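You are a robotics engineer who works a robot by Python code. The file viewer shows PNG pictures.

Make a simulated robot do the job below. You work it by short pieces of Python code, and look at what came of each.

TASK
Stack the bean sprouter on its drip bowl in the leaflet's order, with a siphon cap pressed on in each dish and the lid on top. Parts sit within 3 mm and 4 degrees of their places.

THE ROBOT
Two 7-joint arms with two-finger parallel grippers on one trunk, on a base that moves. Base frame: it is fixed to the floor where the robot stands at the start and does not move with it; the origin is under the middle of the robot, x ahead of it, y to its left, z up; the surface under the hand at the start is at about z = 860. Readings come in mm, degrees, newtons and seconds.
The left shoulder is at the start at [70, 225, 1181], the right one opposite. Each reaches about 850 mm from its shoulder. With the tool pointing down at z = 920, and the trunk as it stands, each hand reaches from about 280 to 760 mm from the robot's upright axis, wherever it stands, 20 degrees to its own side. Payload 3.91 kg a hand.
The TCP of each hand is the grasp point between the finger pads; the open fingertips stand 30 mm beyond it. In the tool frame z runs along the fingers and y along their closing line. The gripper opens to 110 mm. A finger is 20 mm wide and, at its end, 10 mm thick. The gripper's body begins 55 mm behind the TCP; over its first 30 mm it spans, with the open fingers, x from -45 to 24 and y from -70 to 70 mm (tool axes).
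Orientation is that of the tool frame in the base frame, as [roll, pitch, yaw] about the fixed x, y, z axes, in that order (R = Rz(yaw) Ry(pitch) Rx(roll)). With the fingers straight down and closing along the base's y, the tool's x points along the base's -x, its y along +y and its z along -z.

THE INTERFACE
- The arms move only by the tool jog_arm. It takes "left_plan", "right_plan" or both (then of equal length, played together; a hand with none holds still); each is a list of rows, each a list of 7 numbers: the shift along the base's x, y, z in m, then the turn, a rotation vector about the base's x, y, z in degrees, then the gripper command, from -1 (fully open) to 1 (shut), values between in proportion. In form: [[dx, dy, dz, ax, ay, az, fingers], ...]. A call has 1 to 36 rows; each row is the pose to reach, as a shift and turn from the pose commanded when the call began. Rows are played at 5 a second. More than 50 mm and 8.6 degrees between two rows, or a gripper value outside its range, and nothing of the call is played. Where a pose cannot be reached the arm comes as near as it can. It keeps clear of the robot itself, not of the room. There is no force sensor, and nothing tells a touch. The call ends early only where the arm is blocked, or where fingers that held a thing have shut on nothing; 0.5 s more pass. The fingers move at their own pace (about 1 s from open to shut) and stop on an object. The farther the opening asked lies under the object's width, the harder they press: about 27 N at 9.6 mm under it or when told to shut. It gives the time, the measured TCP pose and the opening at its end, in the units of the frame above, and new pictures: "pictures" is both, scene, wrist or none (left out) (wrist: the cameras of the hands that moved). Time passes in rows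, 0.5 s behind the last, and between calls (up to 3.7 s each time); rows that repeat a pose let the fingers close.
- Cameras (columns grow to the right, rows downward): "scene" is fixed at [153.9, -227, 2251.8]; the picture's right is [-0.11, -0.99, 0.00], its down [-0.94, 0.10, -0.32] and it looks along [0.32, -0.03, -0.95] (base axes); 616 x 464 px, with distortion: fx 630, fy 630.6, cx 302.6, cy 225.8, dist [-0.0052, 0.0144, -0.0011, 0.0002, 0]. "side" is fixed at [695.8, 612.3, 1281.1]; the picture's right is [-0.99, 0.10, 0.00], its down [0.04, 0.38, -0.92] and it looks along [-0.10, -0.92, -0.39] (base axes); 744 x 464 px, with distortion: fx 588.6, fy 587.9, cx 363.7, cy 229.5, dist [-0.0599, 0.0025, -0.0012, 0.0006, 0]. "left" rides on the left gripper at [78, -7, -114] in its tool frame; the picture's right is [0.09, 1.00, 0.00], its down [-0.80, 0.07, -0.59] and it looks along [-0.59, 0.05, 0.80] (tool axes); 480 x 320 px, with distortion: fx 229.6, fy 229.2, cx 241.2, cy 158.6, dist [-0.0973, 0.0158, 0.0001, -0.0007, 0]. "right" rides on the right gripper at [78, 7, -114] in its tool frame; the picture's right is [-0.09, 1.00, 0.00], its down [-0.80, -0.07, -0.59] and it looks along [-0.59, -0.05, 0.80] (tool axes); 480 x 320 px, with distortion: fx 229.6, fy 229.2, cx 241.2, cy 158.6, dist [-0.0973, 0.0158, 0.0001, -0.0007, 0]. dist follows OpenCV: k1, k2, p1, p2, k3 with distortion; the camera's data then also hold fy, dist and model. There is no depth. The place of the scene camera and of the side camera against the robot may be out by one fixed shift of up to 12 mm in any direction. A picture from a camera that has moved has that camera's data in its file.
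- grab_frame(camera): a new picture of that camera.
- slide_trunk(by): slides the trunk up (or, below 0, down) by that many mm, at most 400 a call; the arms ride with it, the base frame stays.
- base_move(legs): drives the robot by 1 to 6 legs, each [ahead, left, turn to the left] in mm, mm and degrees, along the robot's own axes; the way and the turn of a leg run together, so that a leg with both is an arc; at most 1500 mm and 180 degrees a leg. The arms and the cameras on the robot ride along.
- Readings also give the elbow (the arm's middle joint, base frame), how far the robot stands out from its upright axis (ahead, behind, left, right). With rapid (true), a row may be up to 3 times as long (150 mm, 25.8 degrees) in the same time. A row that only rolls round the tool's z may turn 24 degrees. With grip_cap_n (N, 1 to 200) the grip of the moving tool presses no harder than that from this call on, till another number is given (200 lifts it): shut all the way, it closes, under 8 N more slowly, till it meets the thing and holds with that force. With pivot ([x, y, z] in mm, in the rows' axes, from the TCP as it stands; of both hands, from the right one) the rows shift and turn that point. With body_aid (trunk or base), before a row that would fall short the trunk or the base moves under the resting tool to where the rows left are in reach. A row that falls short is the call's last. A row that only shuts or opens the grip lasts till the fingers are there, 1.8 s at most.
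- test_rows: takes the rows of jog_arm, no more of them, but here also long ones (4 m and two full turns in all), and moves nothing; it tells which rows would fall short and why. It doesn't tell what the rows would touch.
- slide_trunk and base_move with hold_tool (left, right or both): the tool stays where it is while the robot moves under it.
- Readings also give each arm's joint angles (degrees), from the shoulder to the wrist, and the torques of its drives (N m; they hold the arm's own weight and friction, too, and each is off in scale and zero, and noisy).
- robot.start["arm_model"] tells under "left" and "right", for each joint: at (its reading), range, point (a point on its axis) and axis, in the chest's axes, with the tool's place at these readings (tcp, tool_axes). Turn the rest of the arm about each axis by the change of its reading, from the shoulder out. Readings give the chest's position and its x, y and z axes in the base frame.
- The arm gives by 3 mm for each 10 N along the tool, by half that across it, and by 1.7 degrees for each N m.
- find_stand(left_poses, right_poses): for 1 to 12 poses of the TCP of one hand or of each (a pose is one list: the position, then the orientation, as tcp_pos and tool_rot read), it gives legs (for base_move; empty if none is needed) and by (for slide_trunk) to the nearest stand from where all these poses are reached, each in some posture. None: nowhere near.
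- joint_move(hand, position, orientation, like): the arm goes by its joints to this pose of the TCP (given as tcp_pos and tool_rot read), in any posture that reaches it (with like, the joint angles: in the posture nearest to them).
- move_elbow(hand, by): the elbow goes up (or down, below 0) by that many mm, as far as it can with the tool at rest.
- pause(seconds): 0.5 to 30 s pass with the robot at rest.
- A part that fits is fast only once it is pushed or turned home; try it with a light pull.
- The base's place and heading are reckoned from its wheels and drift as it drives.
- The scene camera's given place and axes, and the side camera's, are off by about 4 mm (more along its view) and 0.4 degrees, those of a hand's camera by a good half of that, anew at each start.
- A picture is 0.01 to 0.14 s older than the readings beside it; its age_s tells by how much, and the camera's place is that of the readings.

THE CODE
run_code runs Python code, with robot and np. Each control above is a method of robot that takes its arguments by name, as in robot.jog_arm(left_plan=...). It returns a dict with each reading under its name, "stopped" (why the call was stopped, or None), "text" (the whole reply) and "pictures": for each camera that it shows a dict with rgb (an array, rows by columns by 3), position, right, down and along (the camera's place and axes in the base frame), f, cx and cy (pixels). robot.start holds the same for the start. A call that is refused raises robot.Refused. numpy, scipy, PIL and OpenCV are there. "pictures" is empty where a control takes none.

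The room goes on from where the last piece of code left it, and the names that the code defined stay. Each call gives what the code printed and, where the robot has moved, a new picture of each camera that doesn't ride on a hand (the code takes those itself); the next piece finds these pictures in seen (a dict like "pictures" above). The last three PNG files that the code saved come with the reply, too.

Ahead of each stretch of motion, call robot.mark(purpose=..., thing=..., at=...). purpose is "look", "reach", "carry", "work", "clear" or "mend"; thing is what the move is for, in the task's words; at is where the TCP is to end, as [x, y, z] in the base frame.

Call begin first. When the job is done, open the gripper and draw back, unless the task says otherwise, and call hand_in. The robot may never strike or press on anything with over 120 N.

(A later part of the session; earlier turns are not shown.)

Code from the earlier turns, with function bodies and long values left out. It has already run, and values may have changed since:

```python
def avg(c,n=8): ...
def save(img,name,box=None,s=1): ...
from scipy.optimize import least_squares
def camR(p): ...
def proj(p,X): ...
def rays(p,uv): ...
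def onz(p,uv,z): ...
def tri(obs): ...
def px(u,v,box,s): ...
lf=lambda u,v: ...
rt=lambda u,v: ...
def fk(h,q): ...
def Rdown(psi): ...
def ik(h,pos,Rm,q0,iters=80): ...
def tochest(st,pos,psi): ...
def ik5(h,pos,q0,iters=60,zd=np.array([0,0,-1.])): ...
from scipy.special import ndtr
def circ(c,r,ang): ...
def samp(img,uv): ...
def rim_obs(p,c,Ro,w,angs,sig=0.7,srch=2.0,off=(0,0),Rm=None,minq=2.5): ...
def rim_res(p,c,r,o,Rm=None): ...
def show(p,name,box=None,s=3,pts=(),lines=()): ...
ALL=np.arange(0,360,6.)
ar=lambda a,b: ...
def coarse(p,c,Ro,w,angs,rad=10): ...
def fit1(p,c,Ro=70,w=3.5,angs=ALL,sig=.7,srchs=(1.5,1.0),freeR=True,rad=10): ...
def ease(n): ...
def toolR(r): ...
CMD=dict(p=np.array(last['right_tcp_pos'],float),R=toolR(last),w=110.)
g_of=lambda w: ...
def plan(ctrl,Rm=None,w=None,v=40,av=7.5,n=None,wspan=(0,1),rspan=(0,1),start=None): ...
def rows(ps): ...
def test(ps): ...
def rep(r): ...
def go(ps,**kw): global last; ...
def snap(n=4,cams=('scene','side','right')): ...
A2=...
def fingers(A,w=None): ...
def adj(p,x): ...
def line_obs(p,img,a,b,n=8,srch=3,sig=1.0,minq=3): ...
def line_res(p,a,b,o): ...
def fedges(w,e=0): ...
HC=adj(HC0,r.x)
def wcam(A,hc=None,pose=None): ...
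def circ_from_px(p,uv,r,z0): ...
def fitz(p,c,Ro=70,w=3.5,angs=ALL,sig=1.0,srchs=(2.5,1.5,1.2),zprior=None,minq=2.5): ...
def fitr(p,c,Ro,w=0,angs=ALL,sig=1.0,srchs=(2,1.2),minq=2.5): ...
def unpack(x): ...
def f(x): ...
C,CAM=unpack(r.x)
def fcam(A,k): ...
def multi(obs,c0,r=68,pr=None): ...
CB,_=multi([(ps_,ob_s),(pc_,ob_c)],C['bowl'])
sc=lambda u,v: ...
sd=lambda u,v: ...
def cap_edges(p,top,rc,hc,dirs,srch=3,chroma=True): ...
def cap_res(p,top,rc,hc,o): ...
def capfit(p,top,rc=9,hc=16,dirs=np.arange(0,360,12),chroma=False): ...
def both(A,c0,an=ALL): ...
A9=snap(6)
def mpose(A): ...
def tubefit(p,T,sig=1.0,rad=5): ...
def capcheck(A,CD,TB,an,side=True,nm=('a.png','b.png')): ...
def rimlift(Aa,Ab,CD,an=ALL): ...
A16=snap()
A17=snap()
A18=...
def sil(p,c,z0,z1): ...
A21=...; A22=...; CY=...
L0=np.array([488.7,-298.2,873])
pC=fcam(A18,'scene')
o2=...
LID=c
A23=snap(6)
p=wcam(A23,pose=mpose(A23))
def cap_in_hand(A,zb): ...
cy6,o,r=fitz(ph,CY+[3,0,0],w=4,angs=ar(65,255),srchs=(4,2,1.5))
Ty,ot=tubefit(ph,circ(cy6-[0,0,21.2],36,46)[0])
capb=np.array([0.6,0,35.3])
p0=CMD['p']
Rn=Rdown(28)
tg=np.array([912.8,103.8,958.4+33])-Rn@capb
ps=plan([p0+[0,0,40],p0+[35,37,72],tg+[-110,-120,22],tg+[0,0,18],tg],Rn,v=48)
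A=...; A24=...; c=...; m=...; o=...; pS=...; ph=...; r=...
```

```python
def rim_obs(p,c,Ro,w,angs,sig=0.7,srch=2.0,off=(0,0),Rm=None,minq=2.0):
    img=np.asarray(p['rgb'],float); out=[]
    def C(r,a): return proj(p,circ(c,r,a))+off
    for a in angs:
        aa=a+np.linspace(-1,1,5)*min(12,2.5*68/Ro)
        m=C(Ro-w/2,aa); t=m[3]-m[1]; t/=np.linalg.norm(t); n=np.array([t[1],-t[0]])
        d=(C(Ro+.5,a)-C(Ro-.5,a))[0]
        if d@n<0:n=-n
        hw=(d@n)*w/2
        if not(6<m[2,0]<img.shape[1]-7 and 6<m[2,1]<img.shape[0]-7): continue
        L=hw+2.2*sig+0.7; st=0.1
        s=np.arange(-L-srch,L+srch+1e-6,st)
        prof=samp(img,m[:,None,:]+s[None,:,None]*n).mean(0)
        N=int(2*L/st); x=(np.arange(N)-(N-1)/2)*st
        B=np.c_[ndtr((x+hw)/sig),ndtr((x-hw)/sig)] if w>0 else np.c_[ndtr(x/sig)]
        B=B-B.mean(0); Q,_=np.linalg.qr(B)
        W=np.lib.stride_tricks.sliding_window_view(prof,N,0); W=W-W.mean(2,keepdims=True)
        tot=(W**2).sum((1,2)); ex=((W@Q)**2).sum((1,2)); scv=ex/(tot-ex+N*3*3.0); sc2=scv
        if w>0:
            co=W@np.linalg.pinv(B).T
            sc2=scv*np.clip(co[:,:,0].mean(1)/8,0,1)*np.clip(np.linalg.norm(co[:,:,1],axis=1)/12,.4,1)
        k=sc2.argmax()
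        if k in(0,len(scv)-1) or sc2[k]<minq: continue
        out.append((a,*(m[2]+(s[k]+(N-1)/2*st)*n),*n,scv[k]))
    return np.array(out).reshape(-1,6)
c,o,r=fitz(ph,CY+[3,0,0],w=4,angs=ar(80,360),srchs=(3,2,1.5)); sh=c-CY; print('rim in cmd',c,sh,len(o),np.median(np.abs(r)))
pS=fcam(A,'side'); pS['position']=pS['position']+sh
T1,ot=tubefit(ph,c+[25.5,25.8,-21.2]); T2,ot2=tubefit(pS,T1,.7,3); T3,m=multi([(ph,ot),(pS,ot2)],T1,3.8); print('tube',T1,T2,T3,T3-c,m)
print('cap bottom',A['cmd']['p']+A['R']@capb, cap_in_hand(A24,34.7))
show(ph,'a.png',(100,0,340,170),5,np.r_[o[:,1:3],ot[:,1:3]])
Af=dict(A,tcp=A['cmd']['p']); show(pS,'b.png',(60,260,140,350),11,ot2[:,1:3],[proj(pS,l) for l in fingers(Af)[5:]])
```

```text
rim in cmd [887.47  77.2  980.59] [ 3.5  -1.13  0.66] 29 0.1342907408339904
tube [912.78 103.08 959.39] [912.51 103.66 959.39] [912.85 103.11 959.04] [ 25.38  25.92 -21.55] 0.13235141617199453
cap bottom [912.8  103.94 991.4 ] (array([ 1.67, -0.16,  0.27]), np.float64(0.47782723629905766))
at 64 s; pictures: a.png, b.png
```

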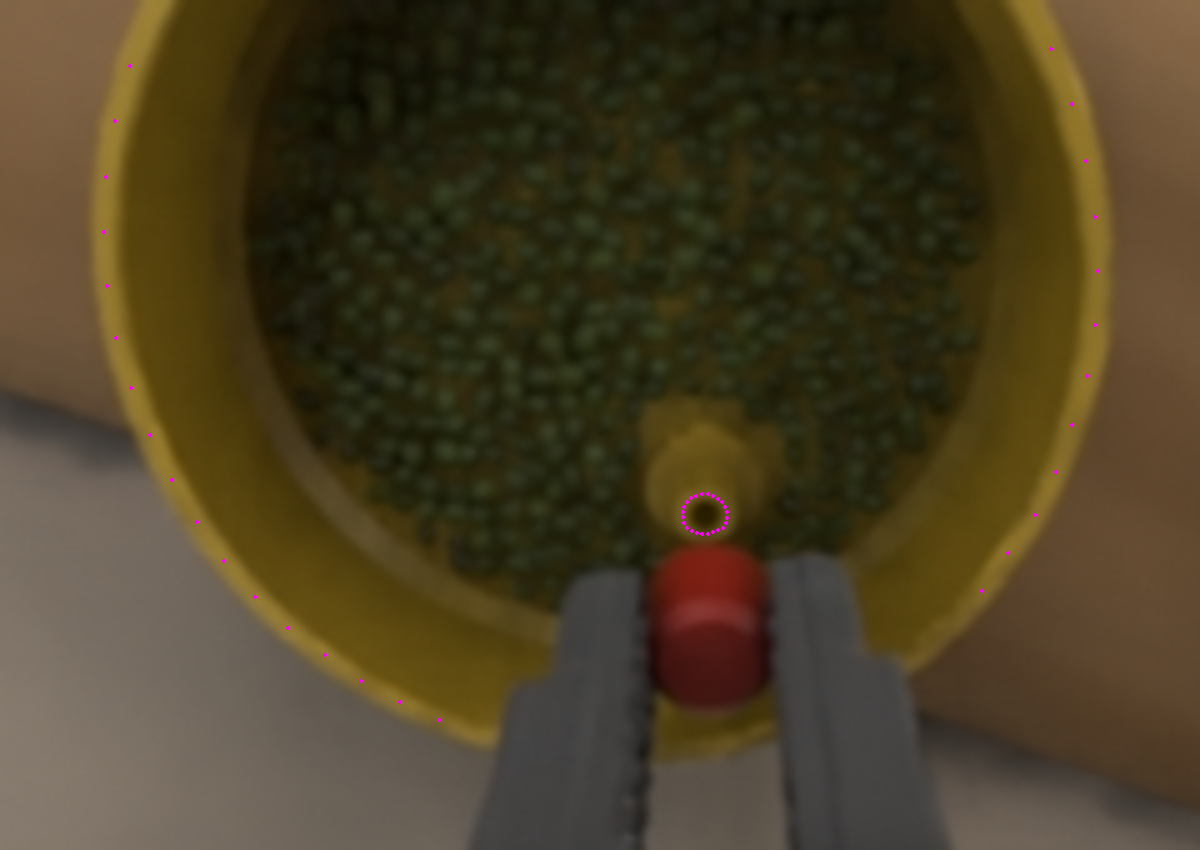

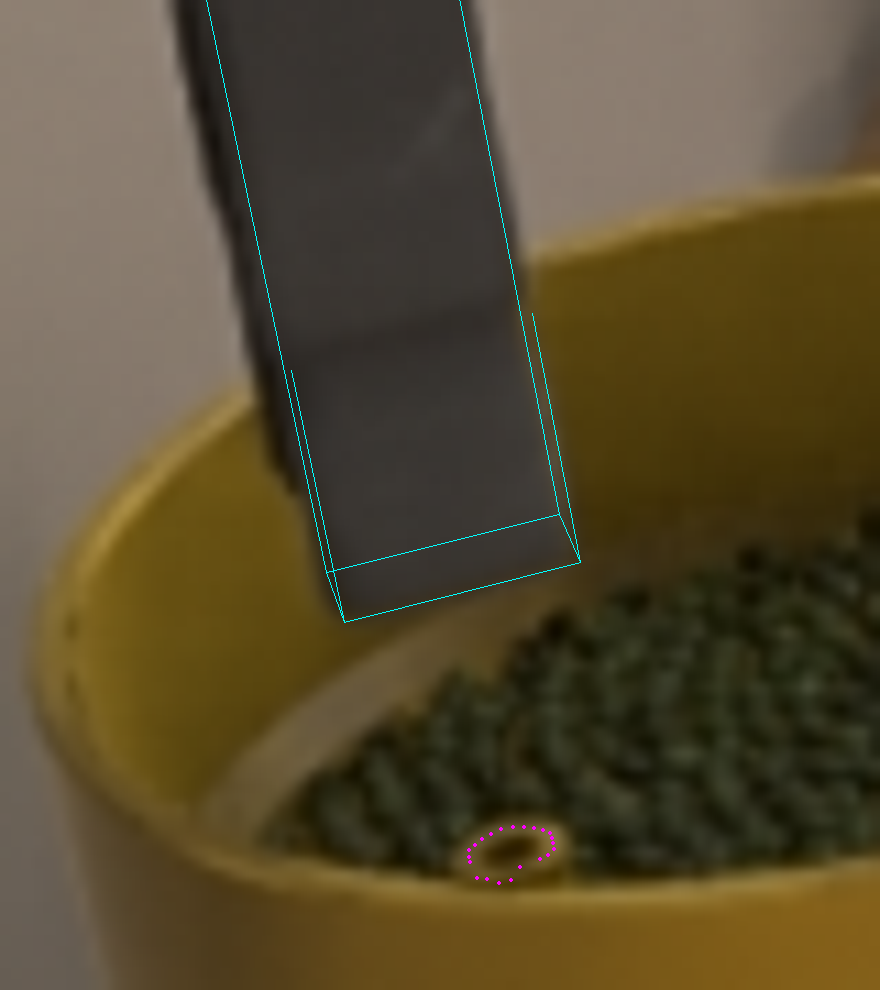

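```python
TUBEY=T3-sh
p0=CMD['p']; d=np.array([.2,-.7,0]); 
go(plan([p0+d+[0,0,-15],p0+d+[0,0,-30.8]],n=4)); A25=snap(6)
def capcheck2(A,CD,TB,an,guess=(3.5,-1,0.5)):
    ph=wcam(A,pose=mpose(A))
    c,o,r=fitz(ph,CD+guess,w=4,angs=an,srchs=(5,2,1.5)); sh=c-CD; print('shift',sh,len(o),np.median(np.abs(r)).round(2))
    pS=fcam(A,'side'); pS['position']=pS['position']+sh
    print('cap bottom - tube top',A['cmd']['p']+A['R']@capb-TB-sh, 'in hand',cap_in_hand(A,34.7))
    a=np.arange(0,361,10); ph['rgb']=ph['rgb']*1.4
    show(ph,'a.png',(60,0,400,200),3.5,o[:,1:3],[proj(ph,circ(TB+sh-[0,0,12],10.8,a))])
    u=proj(pS,TB+sh)[0]; pS['rgb']=pS['rgb']*1.4
    show(pS,'b.png',(u[0]-50,u[1]-70,u[0]+110,u[1]+70),7,[],[proj(pS,l) for l in fingers(dict(A,tcp=A['cmd']['p']))[5:]])
    return sh
capcheck2(A25,CY,TUBEY,ar(85,355))
```

```text
stop None t 64.9 tcp [912.0, 103.7, 997.1] err [-1.53  0.32  1.2 ] rot [179.8, 0.1, -152.3] w 16.5 
   q [-58.8, 139.1, 18.5, 65.0, -51.1, 40.7, 115.5] tau [15.19, 6.22, 5.1, -5.88, 0.0, -0.14, 0.0] chest [188.3, 259.0, 1263.1]
shift [ 4.11 -0.29  0.25] 27 0.2
cap bottom - tube top [-0.46 -0.71  1.96] in hand (array([ 1.52,  0.05, -0.23]), np.float64(0.22351735504011572))
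at 65 s; pictures: scene, side, a.png, b.png
```

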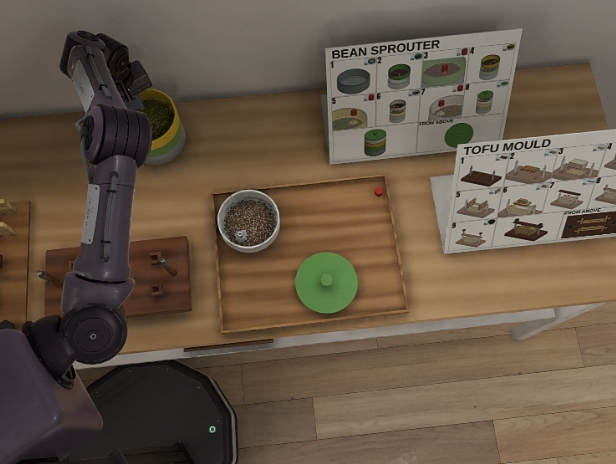

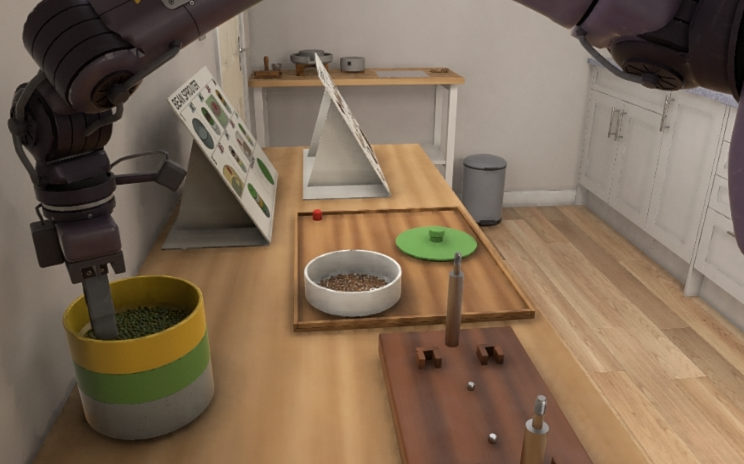

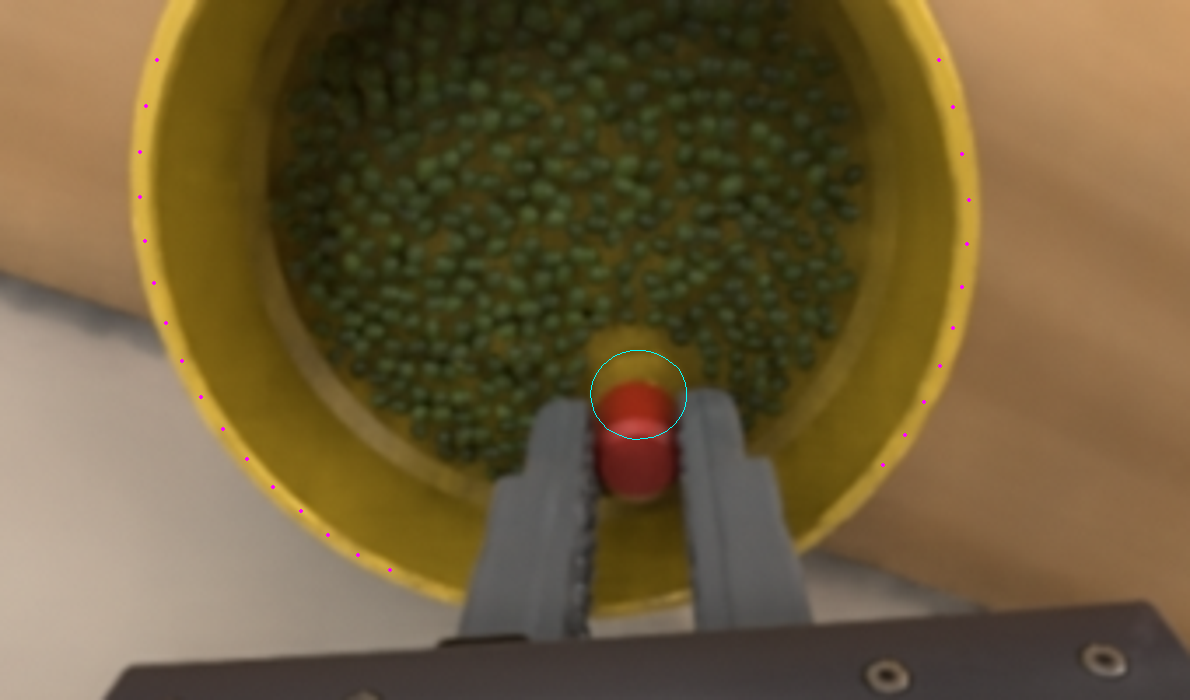

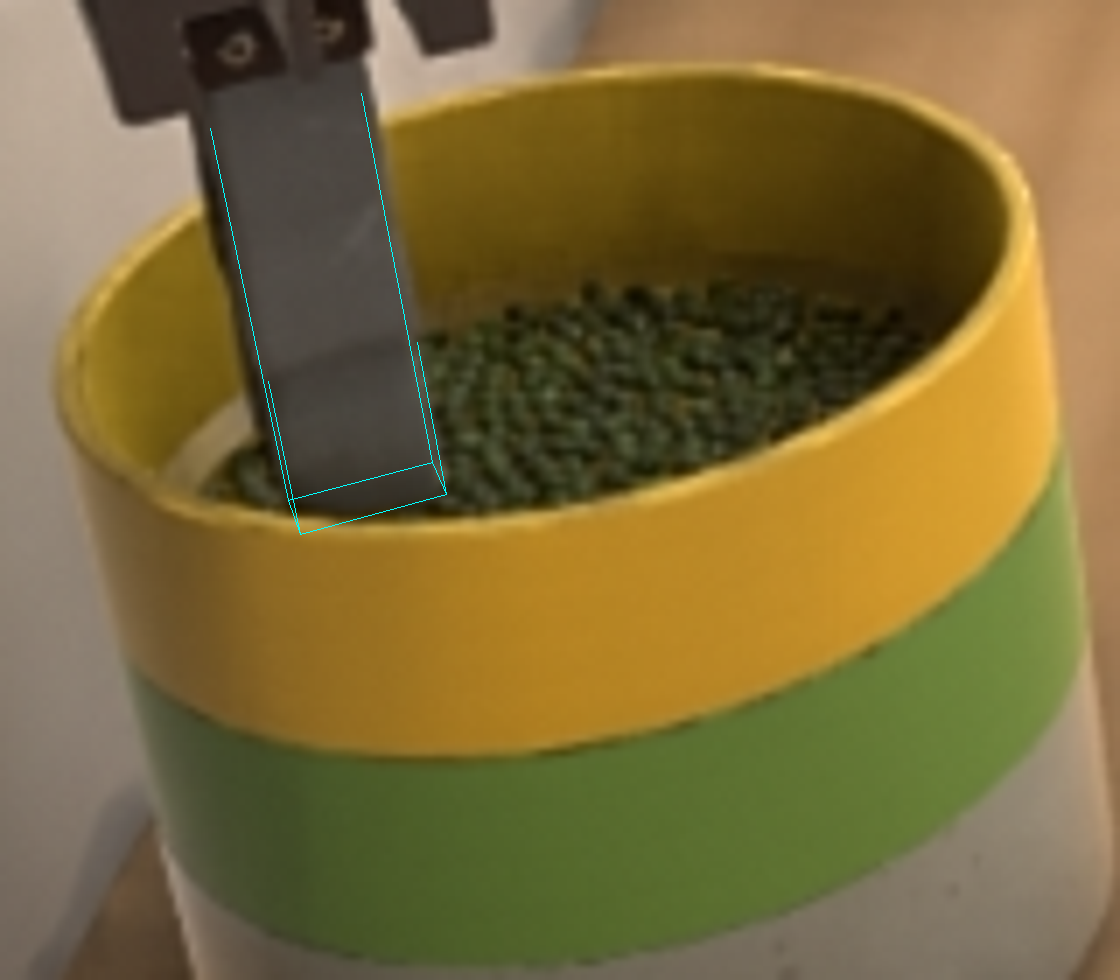

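```python
p0=CMD['p']+[.6,.6,0]
robot.mark(purpose='work',thing='press the siphon cap on in the yellow dish',at=list(map(float,p0-[0,0,14])))
go([dict(CMD,p=p0+[0,0,-z]) for z in(1,4,9)]); A26=snap(3,('side','right')); sh=capcheck2(A26,CY,TUBEY,ar(85,355))
if sh[2]>-2:
    go([dict(CMD,p=p0+[.3,0,-z]) for z in(13,17,20.5)]); A27=snap(4); sh=capcheck2(A27,CY,TUBEY,ar(85,355),(4.5,-.3,-6))
```

```text
stop None t 66.4 tcp [912.2, 101.0, 987.5] err [-1.93 -2.98  0.6 ] rot [179.8, 0.1, -152.3] w 16.5 
   q [-59.9, 138.9, 18.9, 64.8, -50.3, 40.1, 115.8] tau [15.12, 5.61, 4.81, -5.89, -0.06, -0.05, -0.02] chest [188.2, 259.1, 1263.1]
shift [ 4.13 -0.05 -0.56] 27 0.11
cap bottom - tube top [ 0.12 -0.35 -6.23] in hand (array([-0.43,  0.47,  1.52]), np.float64(0.196769495313859))
stop None t 67.3 tcp [909.8, 101.8, 982.6] err [-4.63 -2.18  7.2 ] rot [179.8, 0.2, -152.3] w 16.5 
   q [-61.5, 139.2, 19.3, 63.7, -49.5, 40.1, 116.1] tau [11.84, 5.21, 4.46, -3.91, 0.71, -0.27, -0.04] chest [184.9, 258.1, 1265.0]
shift [ 4.39 -0.57 -6.07] 27 0.2
cap bottom - tube top [  0.21   0.19 -12.22] in hand (array([-1.07,  0.02,  2.21]), np.float64(0.15704115472066604))
at 67 s; pictures: scene, side, a.png, b.png
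```

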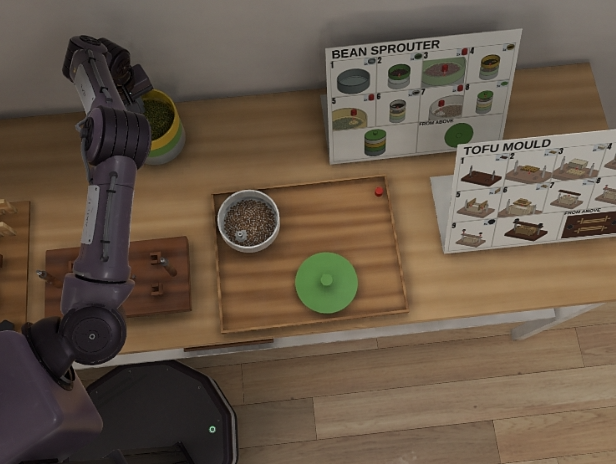

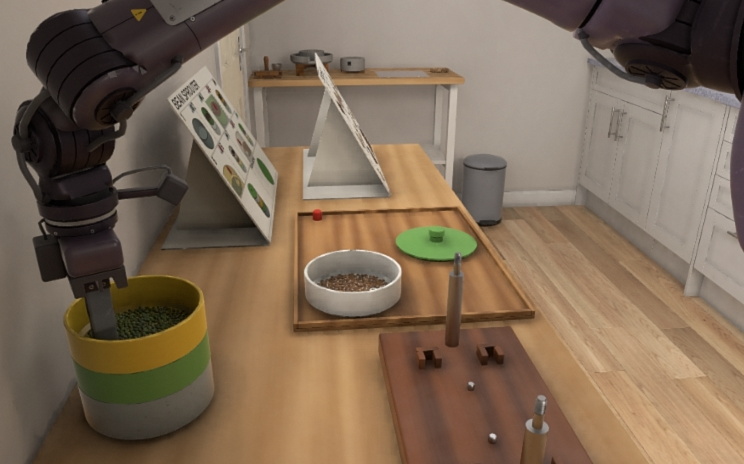

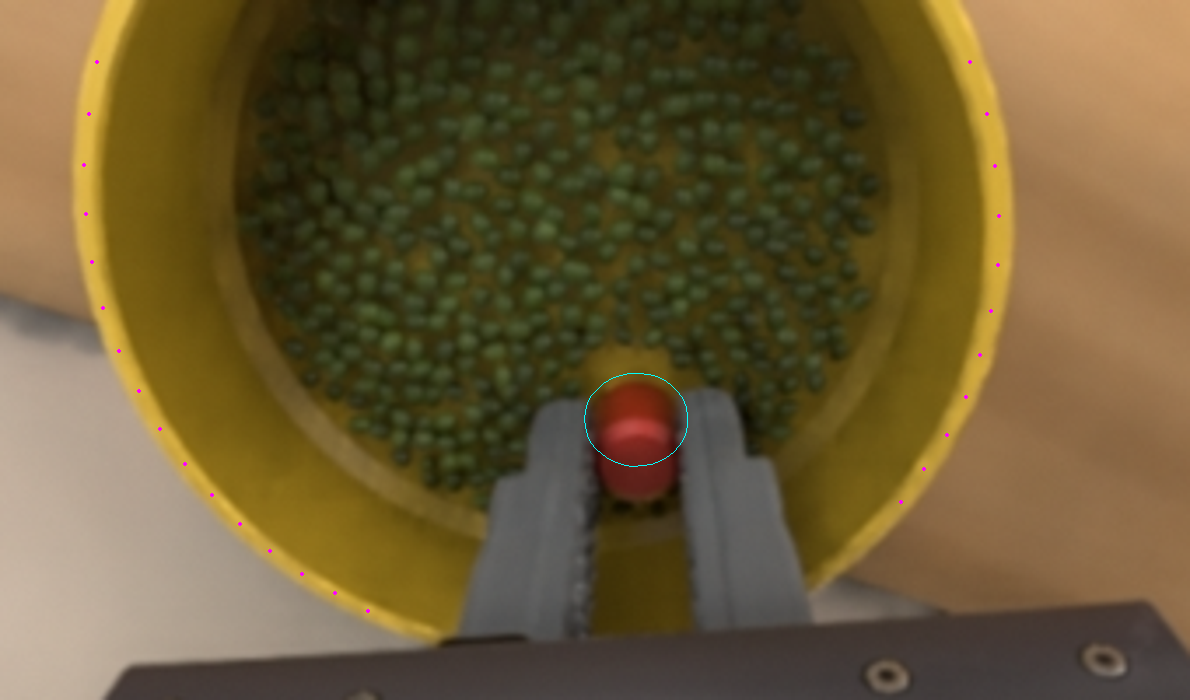

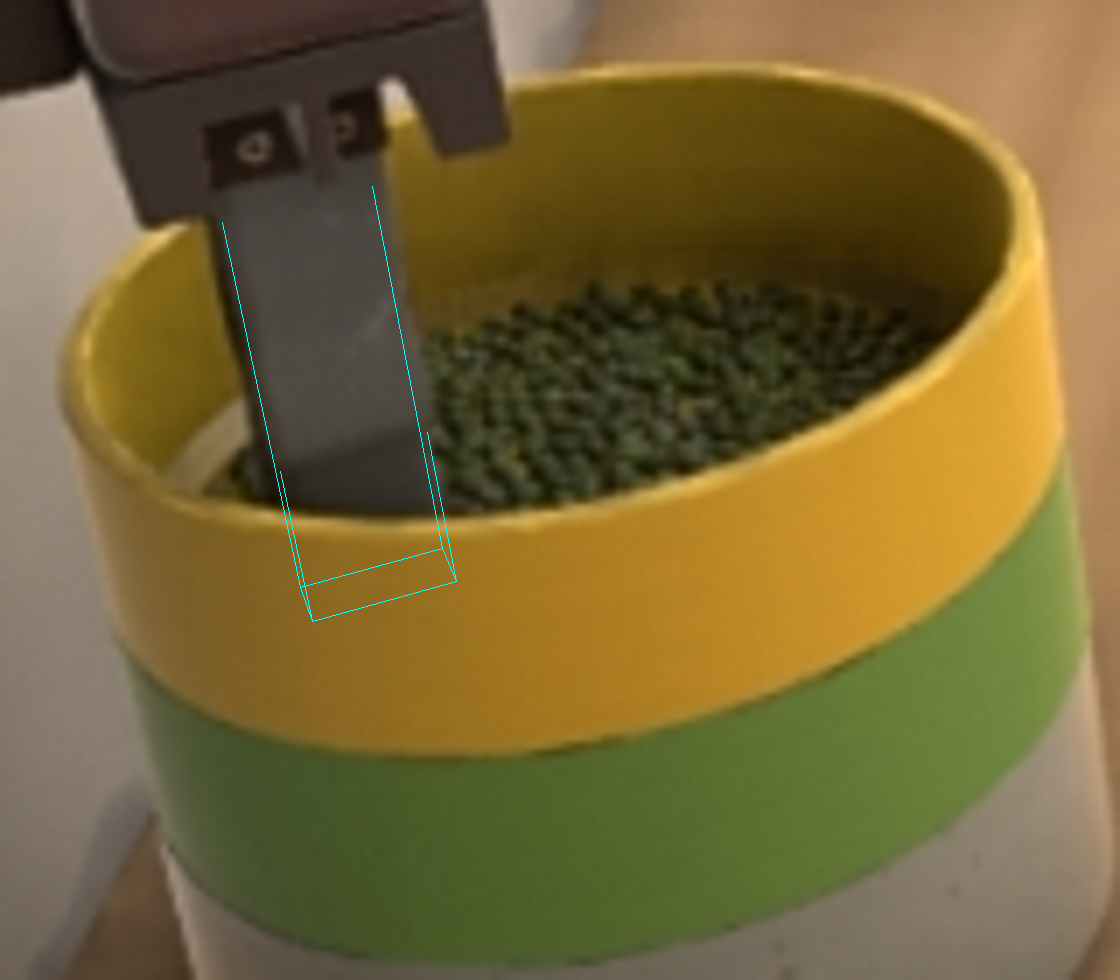

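```python
p0=CMD['p']
robot.mark(purpose='work',thing='try the siphon cap with a light pull',at=list(map(float,p0+[0,0,8.5])))
go([dict(CMD,p=p0+d) for d in np.array([[-.1,0,5],[-.2,0,8.5]])]); A28=snap(6)
capcheck2(A28,CY,TUBEY,ar(85,355),(4.3,-.3,2))
for A,up in((A25,0),(A27,0),(A28,2)):
    p=fcam(A,'side'); print('bowl',sil(p,CB,870,900),'green',sil(p,CB,913,938),'yellow',sil(p,CB,952,975))
```

```text
stop None t 68.1 tcp [911.6, 104.3, 984.2] err [-2.63  0.32  0.3 ] rot [179.9, 0.1, -152.2] w 16.5 
   q [-60.5, 139.0, 19.2, 64.6, -50.0, 39.8, 116.1] tau [16.54, 5.05, 5.0, -5.6, -0.16, -0.16, 0.05] chest [188.3, 258.0, 1263.3]
shift [ 4.18 -0.67  2.56] 27 0.14
cap bottom - tube top [  0.2    0.21 -12.34] in hand (array([-0.83,  0.04,  2.03]), np.float64(0.4002969017906395))
bowl [ 0.69 -0.21] green [-0.65  1.8 ] yellow [-0.64 -0.2 ]
bowl [ 0.69 -0.21] green [-0.94  1.59] yellow [-1.61 -0.94]
bowl [ 0.74 -0.21] green [-0.56  1.91] yellow [-0.68 -0.41]
at 68 s; pictures: scene, side, a.png, b.png
```

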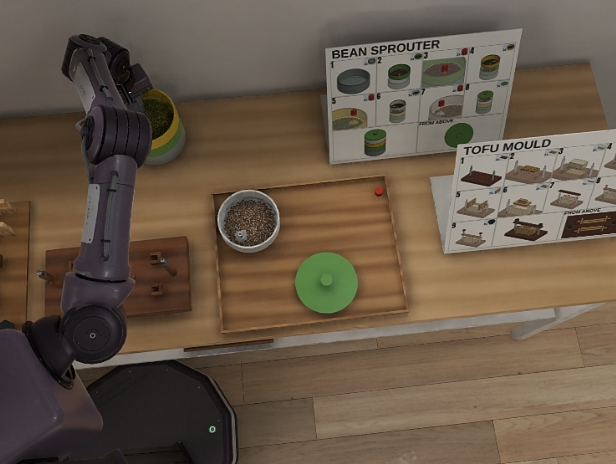

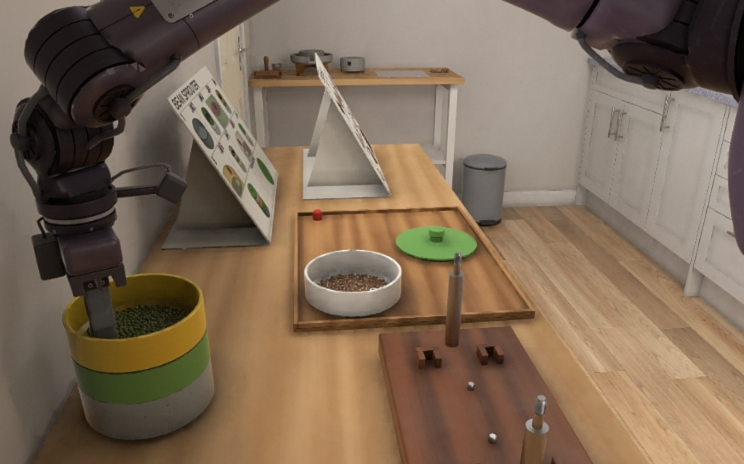

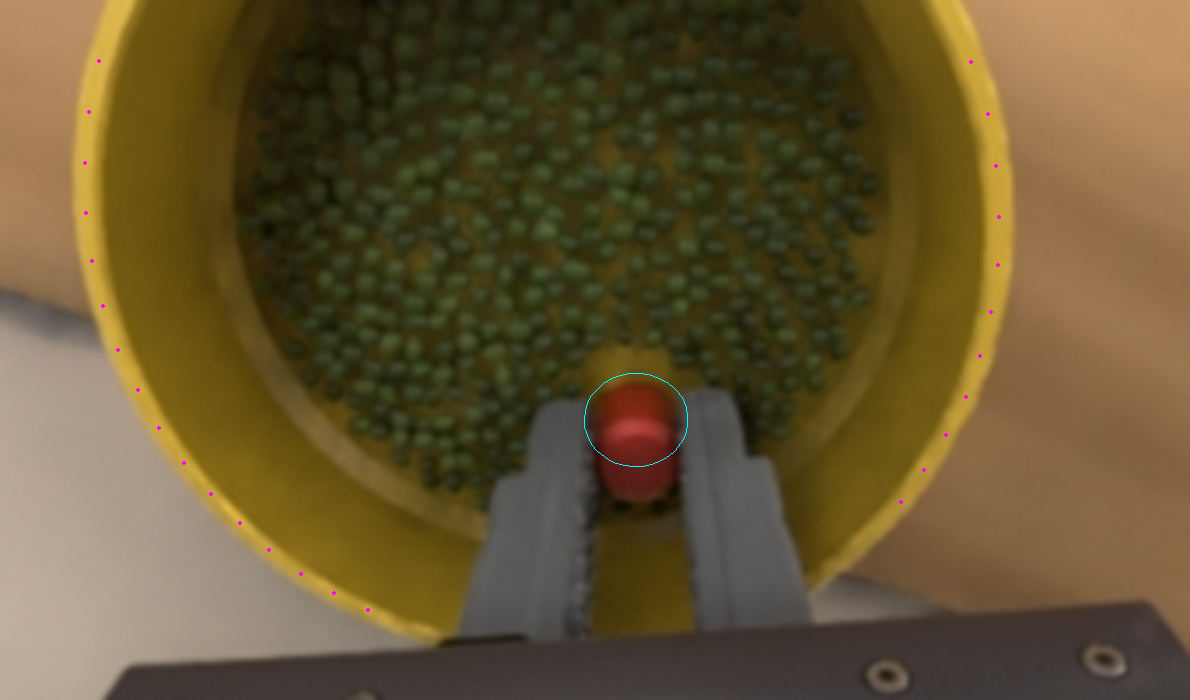

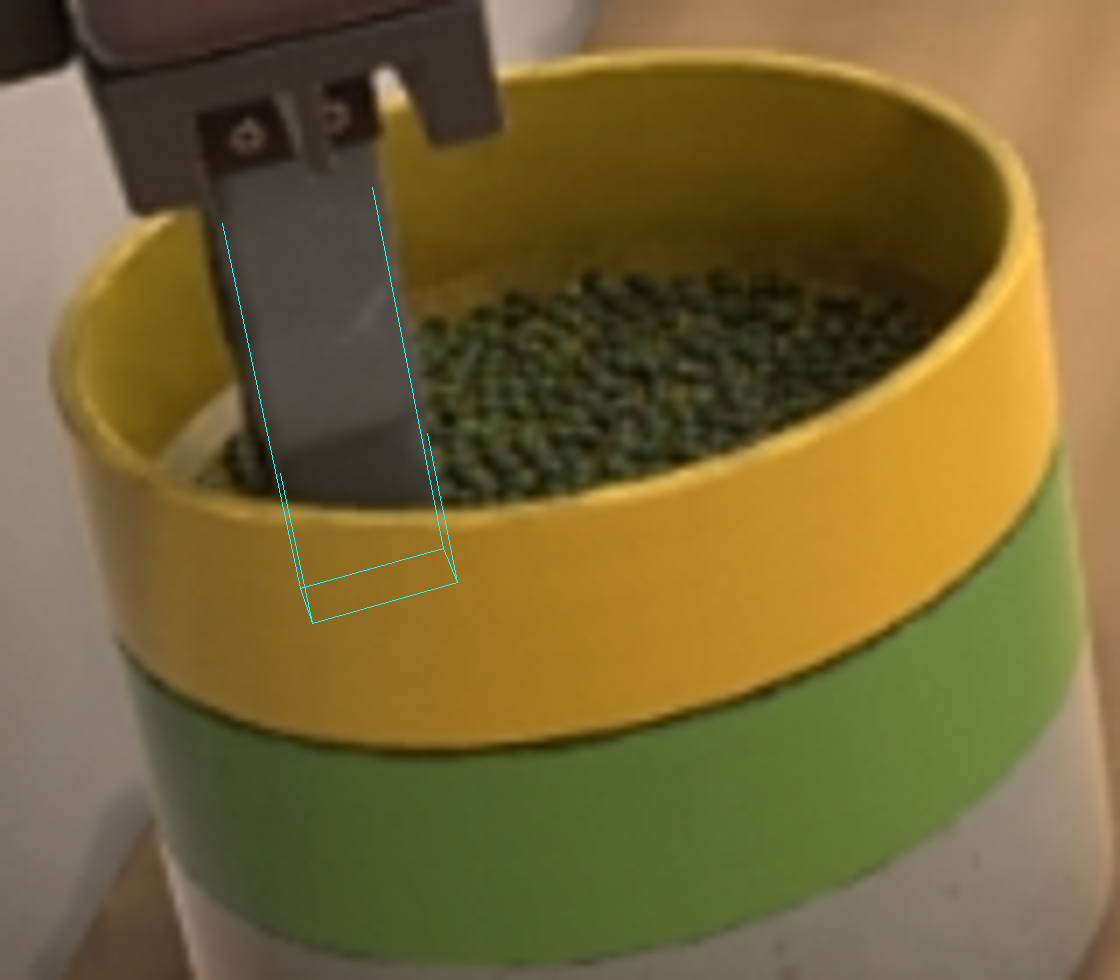

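```python
p0=CMD['p']+[0.4,0.2,-2.3]
ps1=[dict(CMD,p=p0),dict(CMD,p=p0,w=25)]
tg=circ(C['white']+[1,0,50],67.6,170)[0]
ps=plan([p0+[0,0,55],p0+[-15,-10,70],tg+[70,30,65],tg+[0,0,25],tg],80,25,v=48,start=ps1[-1],rspan=(.2,1))
print(np.array([q['p'] for q in ps]).round(0).tolist())
g=dict(ps[-1],p=tg-[0,0,44]); Rn=Rdown(104)
if test(ps1+ps+[g,dict(g,p=g['p']+[0,0,55]),dict(g,p=np.array([720,-20,1060]),R=Rn),dict(g,p=np.array([822,62,1050]),R=Rn),dict(g,p=np.array([822,62,1020]),R=Rn)]):
    robot.mark(purpose='clear',thing='siphon cap',at=list(map(float,p0))); go(ps1)
    robot.mark(purpose='reach',thing='white dish',at=list(map(float,tg-[0,0,44])))
    go(ps); A30=snap(); CY=both(A30,CY)
    p=wcam(A30,pose=mpose(A30)); cw,o,r=fitz(p,C['white']+[1,1,-1],w=4,angs=ar(-170,70),srchs=(5,2,1.5)); print(cw,cw-C['white'],len(o),np.median(np.abs(r)))
    show(p,'a.png',None,2.5,o[:,1:3]); show(A30['side'],'b.png',(40,250,240,450),5)
```

```text
[[915.0, 104.0, 987.0], [914.0, 104.0, 1003.0], [912.0, 103.0, 1027.0], [897.0, 92.0, 1046.0], [867.0, 70.0, 1046.0], [834.0, 45.0, 1043.0], [798.0, 19.0, 1040.0], [762.0, -8.0, 1035.0], [725.0, -35.0, 1030.0], [689.0, -60.0, 1024.0], [655.0, -83.0, 1017.0], [625.0, -102.0, 1008.0], [599.0, -114.0, 993.0], [583.0, -121.0, 977.0], [578.0, -123.0, 962.0], [577.0, -123.0, 957.0]]
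23 rows: every row is in reach
stop None t 69.0 tcp [912.9, 103.6, 982.4] err [-1.73 -0.58  0.8 ] rot [179.8, 0.0, -152.2] w 24.7 
   q [-61.0, 139.0, 19.3, 64.3, -49.8, 39.9, 116.1] tau [15.25, 5.89, 4.68, -5.73, -0.11, -0.06, -0.02] chest [188.1, 258.1, 1263.4]
stop None t 73.2 tcp [575.1, -124.8, 956.2] err [-2.3  -1.66 -0.64] rot [179.9, 0.1, -100.0] w 24.7 
   q [23.7, 135.9, -77.3, 126.7, -32.9, 12.2, 42.4] tau [-0.09, 11.56, 4.29, -2.41, -0.08, -0.17, -0.04] chest [186.1, 256.1, 1264.7]
rim-bowl [-0.27  0.54 72.34] 60 59 0.1 tilt [-0.05  0.23]
[ 644.18 -134.42  907.53] [1.21 0.46 0.7 ] 40 0.07594922842460688
at 73 s; pictures: scene, side, a.png, b.png
```

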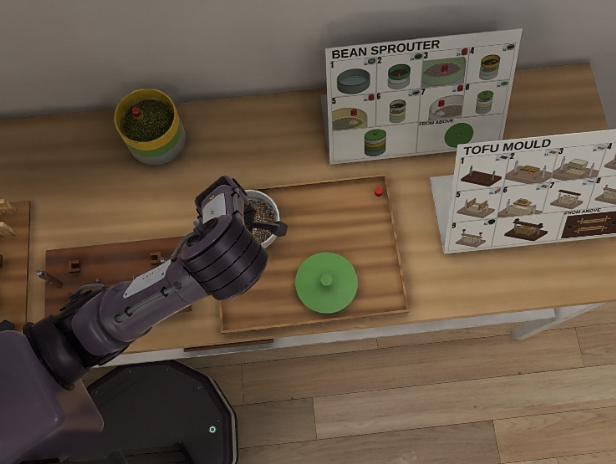

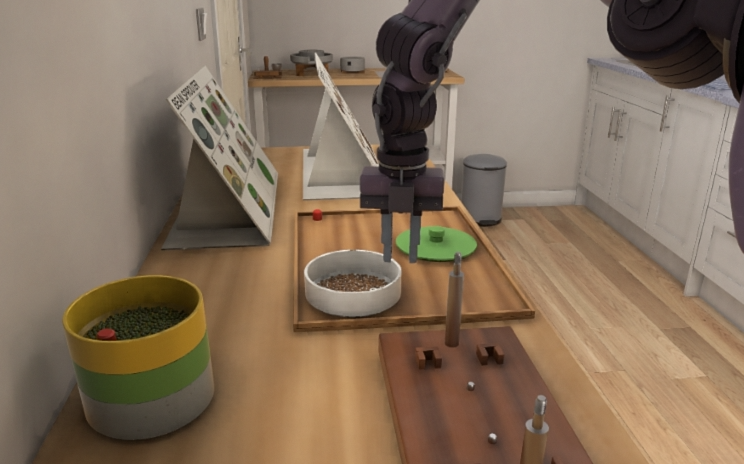

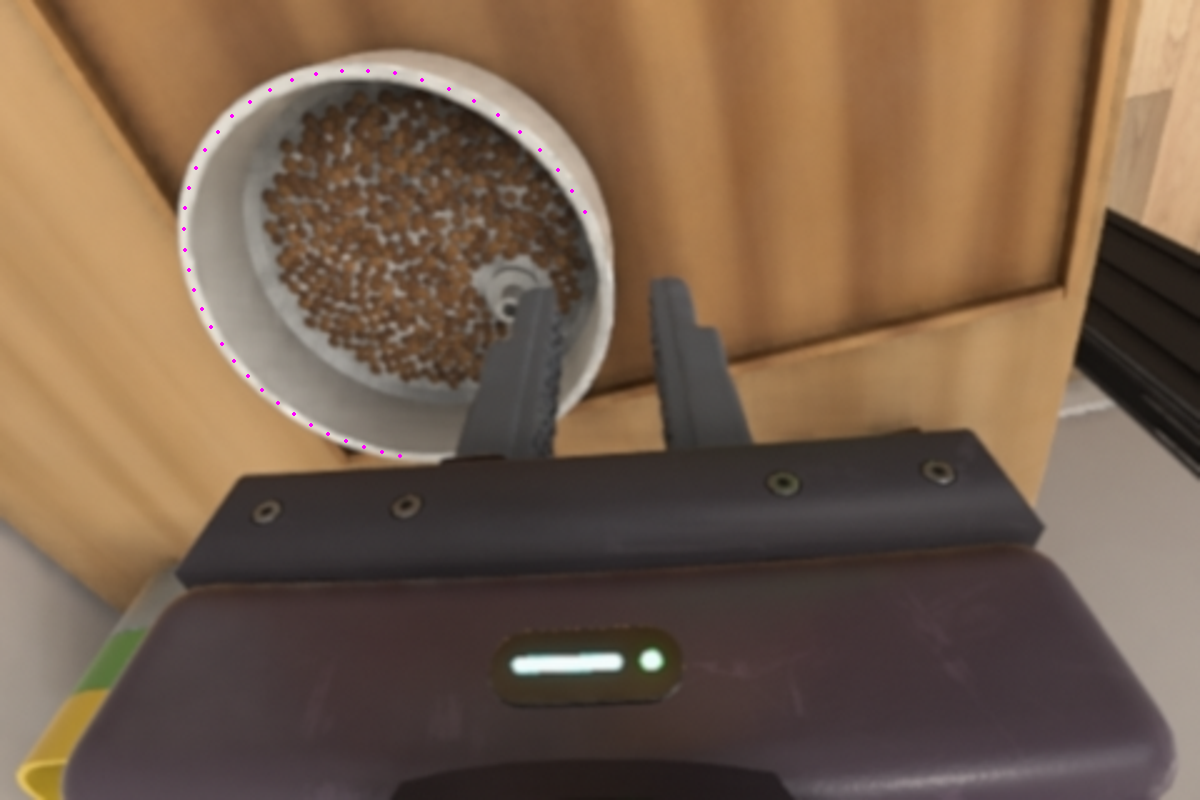

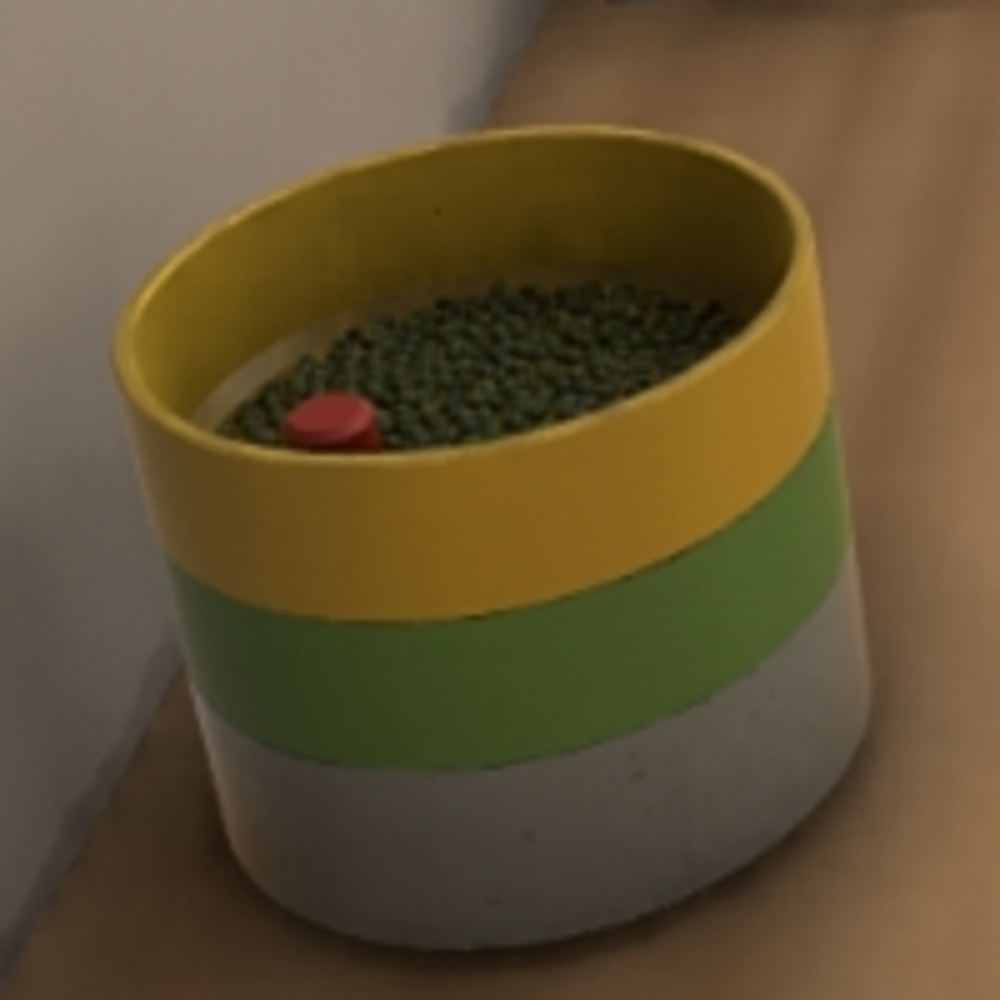

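```python
tg=circ(cw+[0,0,6.5],67.6,170)[0]
ps=plan([tg+[0,0,30],tg],v=25); ps+=[dict(ps[-1],w=0)]
go(ps); A31=snap(); p=wcam(A31)
c,o,r=fitz(p,cw,w=4,angs=ar(-160,25),srchs=(8,4,2,1.5)); print(c,c-cw,len(o),np.median(np.abs(r)))
held=CMD['R'].T@(c-CMD['p']); print(held)
Tw,ot=tubefit(p,circ(c-[0,0,21.2],36,141.6)[0]); d=Tw-c; aw=np.degrees(np.arctan2(d[1],d[0])); print(d,np.hypot(*d[:2]),aw)
show(p,'a.png',None,2.5,np.r_[o[:,1:3],ot[:,1:3]])
```

```text
stop None t 74.9 tcp [575.3, -124.8, 912.7] err [-2.31 -2.12 -1.33] rot [179.9, 0.1, -100.0] w 3.0 
   q [22.6, 128.2, -80.9, 123.3, -29.8, 6.9, 42.0] tau [0.93, 12.87, 4.04, -1.35, -0.12, -0.19, -0.03] chest [186.2, 256.1, 1264.7]
[ 643.3  -137.02  907.83] [-0.88 -2.6   0.3 ] 31 0.07142062996627685
[  2.72 -67.19   6.2 ]
[-26.67  23.62 -21.2 ] 35.627943033346575 138.4644114292435
at 75 s; pictures: scene, side, a.png
```

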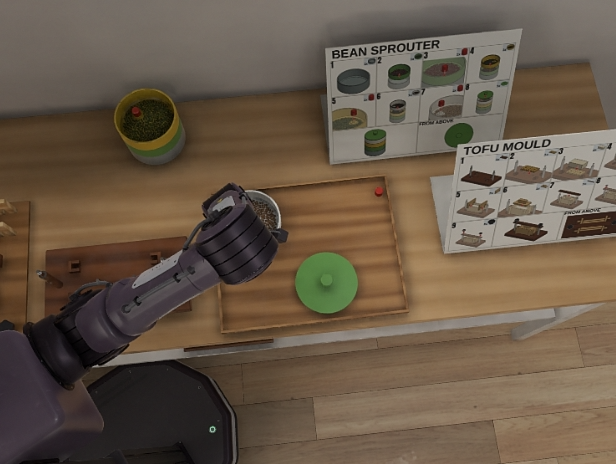

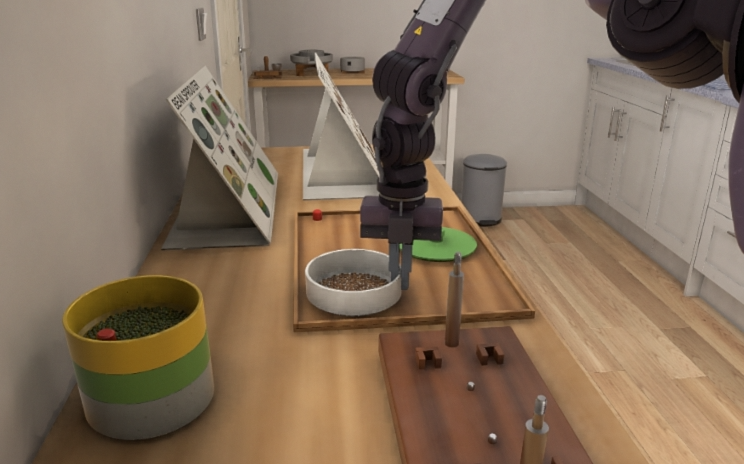

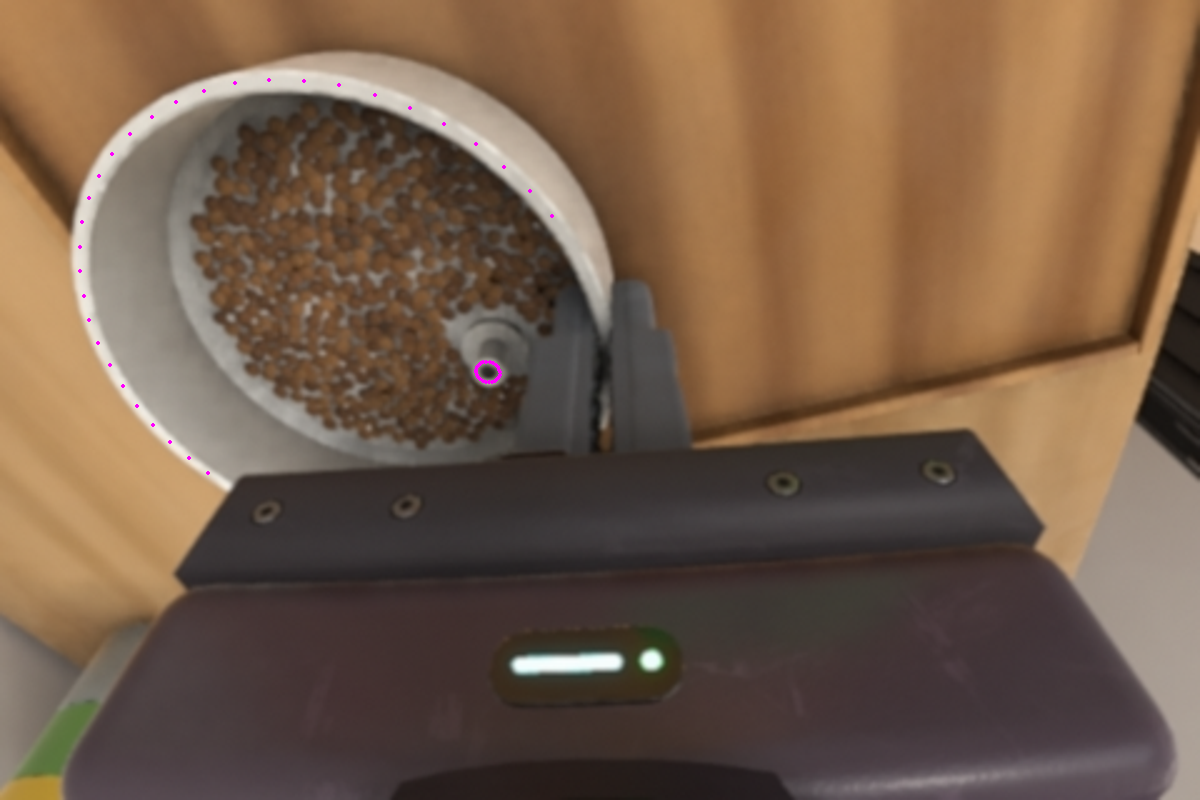

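```python
Rn=Rdown(80+165.7-aw); tg=CY+[3.0,-0.3,36.2+15.5]-Rn@held; p0=CMD['p']
ps=plan([p0+[0,0,40],p0+[70,55,140],tg+[-40,-30,22],tg+[0,0,16],tg],Rn,v=42,rspan=(.08,1))
cl=[(round(np.linalg.norm((q['p']+q['R']@held-CY)[:2])),round((q['p']+q['R']@held-CY)[2]-41)) for q in ps]; print(cl)
if all(d>155 or z>8 for d,z in cl) and test(ps):
    robot.mark(purpose='carry',thing='white dish onto the yellow dish',at=list(map(float,tg-[0,0,15])))
    go(ps); A32=snap()
    c0=CMD['p']+CMD['R']@held
    p=fcam(A32,'side'); c,Ro,o,r=fit1(p,c0,w=4,angs=ar(-105,165),freeR=False,rad=6,srchs=(1,.8)); print(c-CY)
    c,o,r=fitz(p,c,w=4,angs=ar(-105,165),sig=.7,srchs=(1,.8)); print('dish side - yellow',c-CY,'- bowl',c-CB,len(o),np.median(np.abs(r)))
    print('yellow',sil(p,CB,952,975),'white',sil(p,CB,1000,1025))
    show(p,'a.png',(30,200,240,450),4,o[:,1:3])
    ph=wcam(A32,pose=mpose(A32)); c4,o4,r=fitz(ph,c0,w=4,angs=ar(-135,50)); print('dish in cmd',c4,c4-c0)
    show(ph,'b.png',(20,0,280,210),4,o4[:,1:3],[proj(ph,circ(CY+[3,0,0],70,ar(-160,-60)))]); show(A32['scene'],'c.png',(90,50,220,170),7)
```

```text
[(323, -107), (320, -92), (310, -69), (292, -43), (266, -15), (231, 8), (191, 23), (148, 29), (106, 31), (68, 31), (36, 31), (11, 27), (3, 16), (3, 11)]
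14 rows: every row is in reach
stop None t 78.2 tcp [821.3, 60.4, 1039.2] err [-0.7  -0.78  1.39] rot [180.0, 0.0, -72.8] w 2.9 
   q [-29.7, 129.4, 4.2, 92.9, -56.0, 31.8, 37.3] tau [12.19, 10.01, 6.8, -4.65, -0.04, -0.22, 0.02] chest [187.7, 257.6, 1263.9]
[ 1.72  0.11 51.7 ]
dish side - yellow [ 0.84  1.8  52.54] - bowl [  0.57   2.35 124.89] 43 0.21340084320757216
yellow [-0.22 -0.1 ] white [0.45 1.75]
dish in cmd [ 887.17   78.36 1030.92] [ 0.19 -0.12 -0.69]
at 78 s; pictures: scene, side, a.png, b.png, c.png
```

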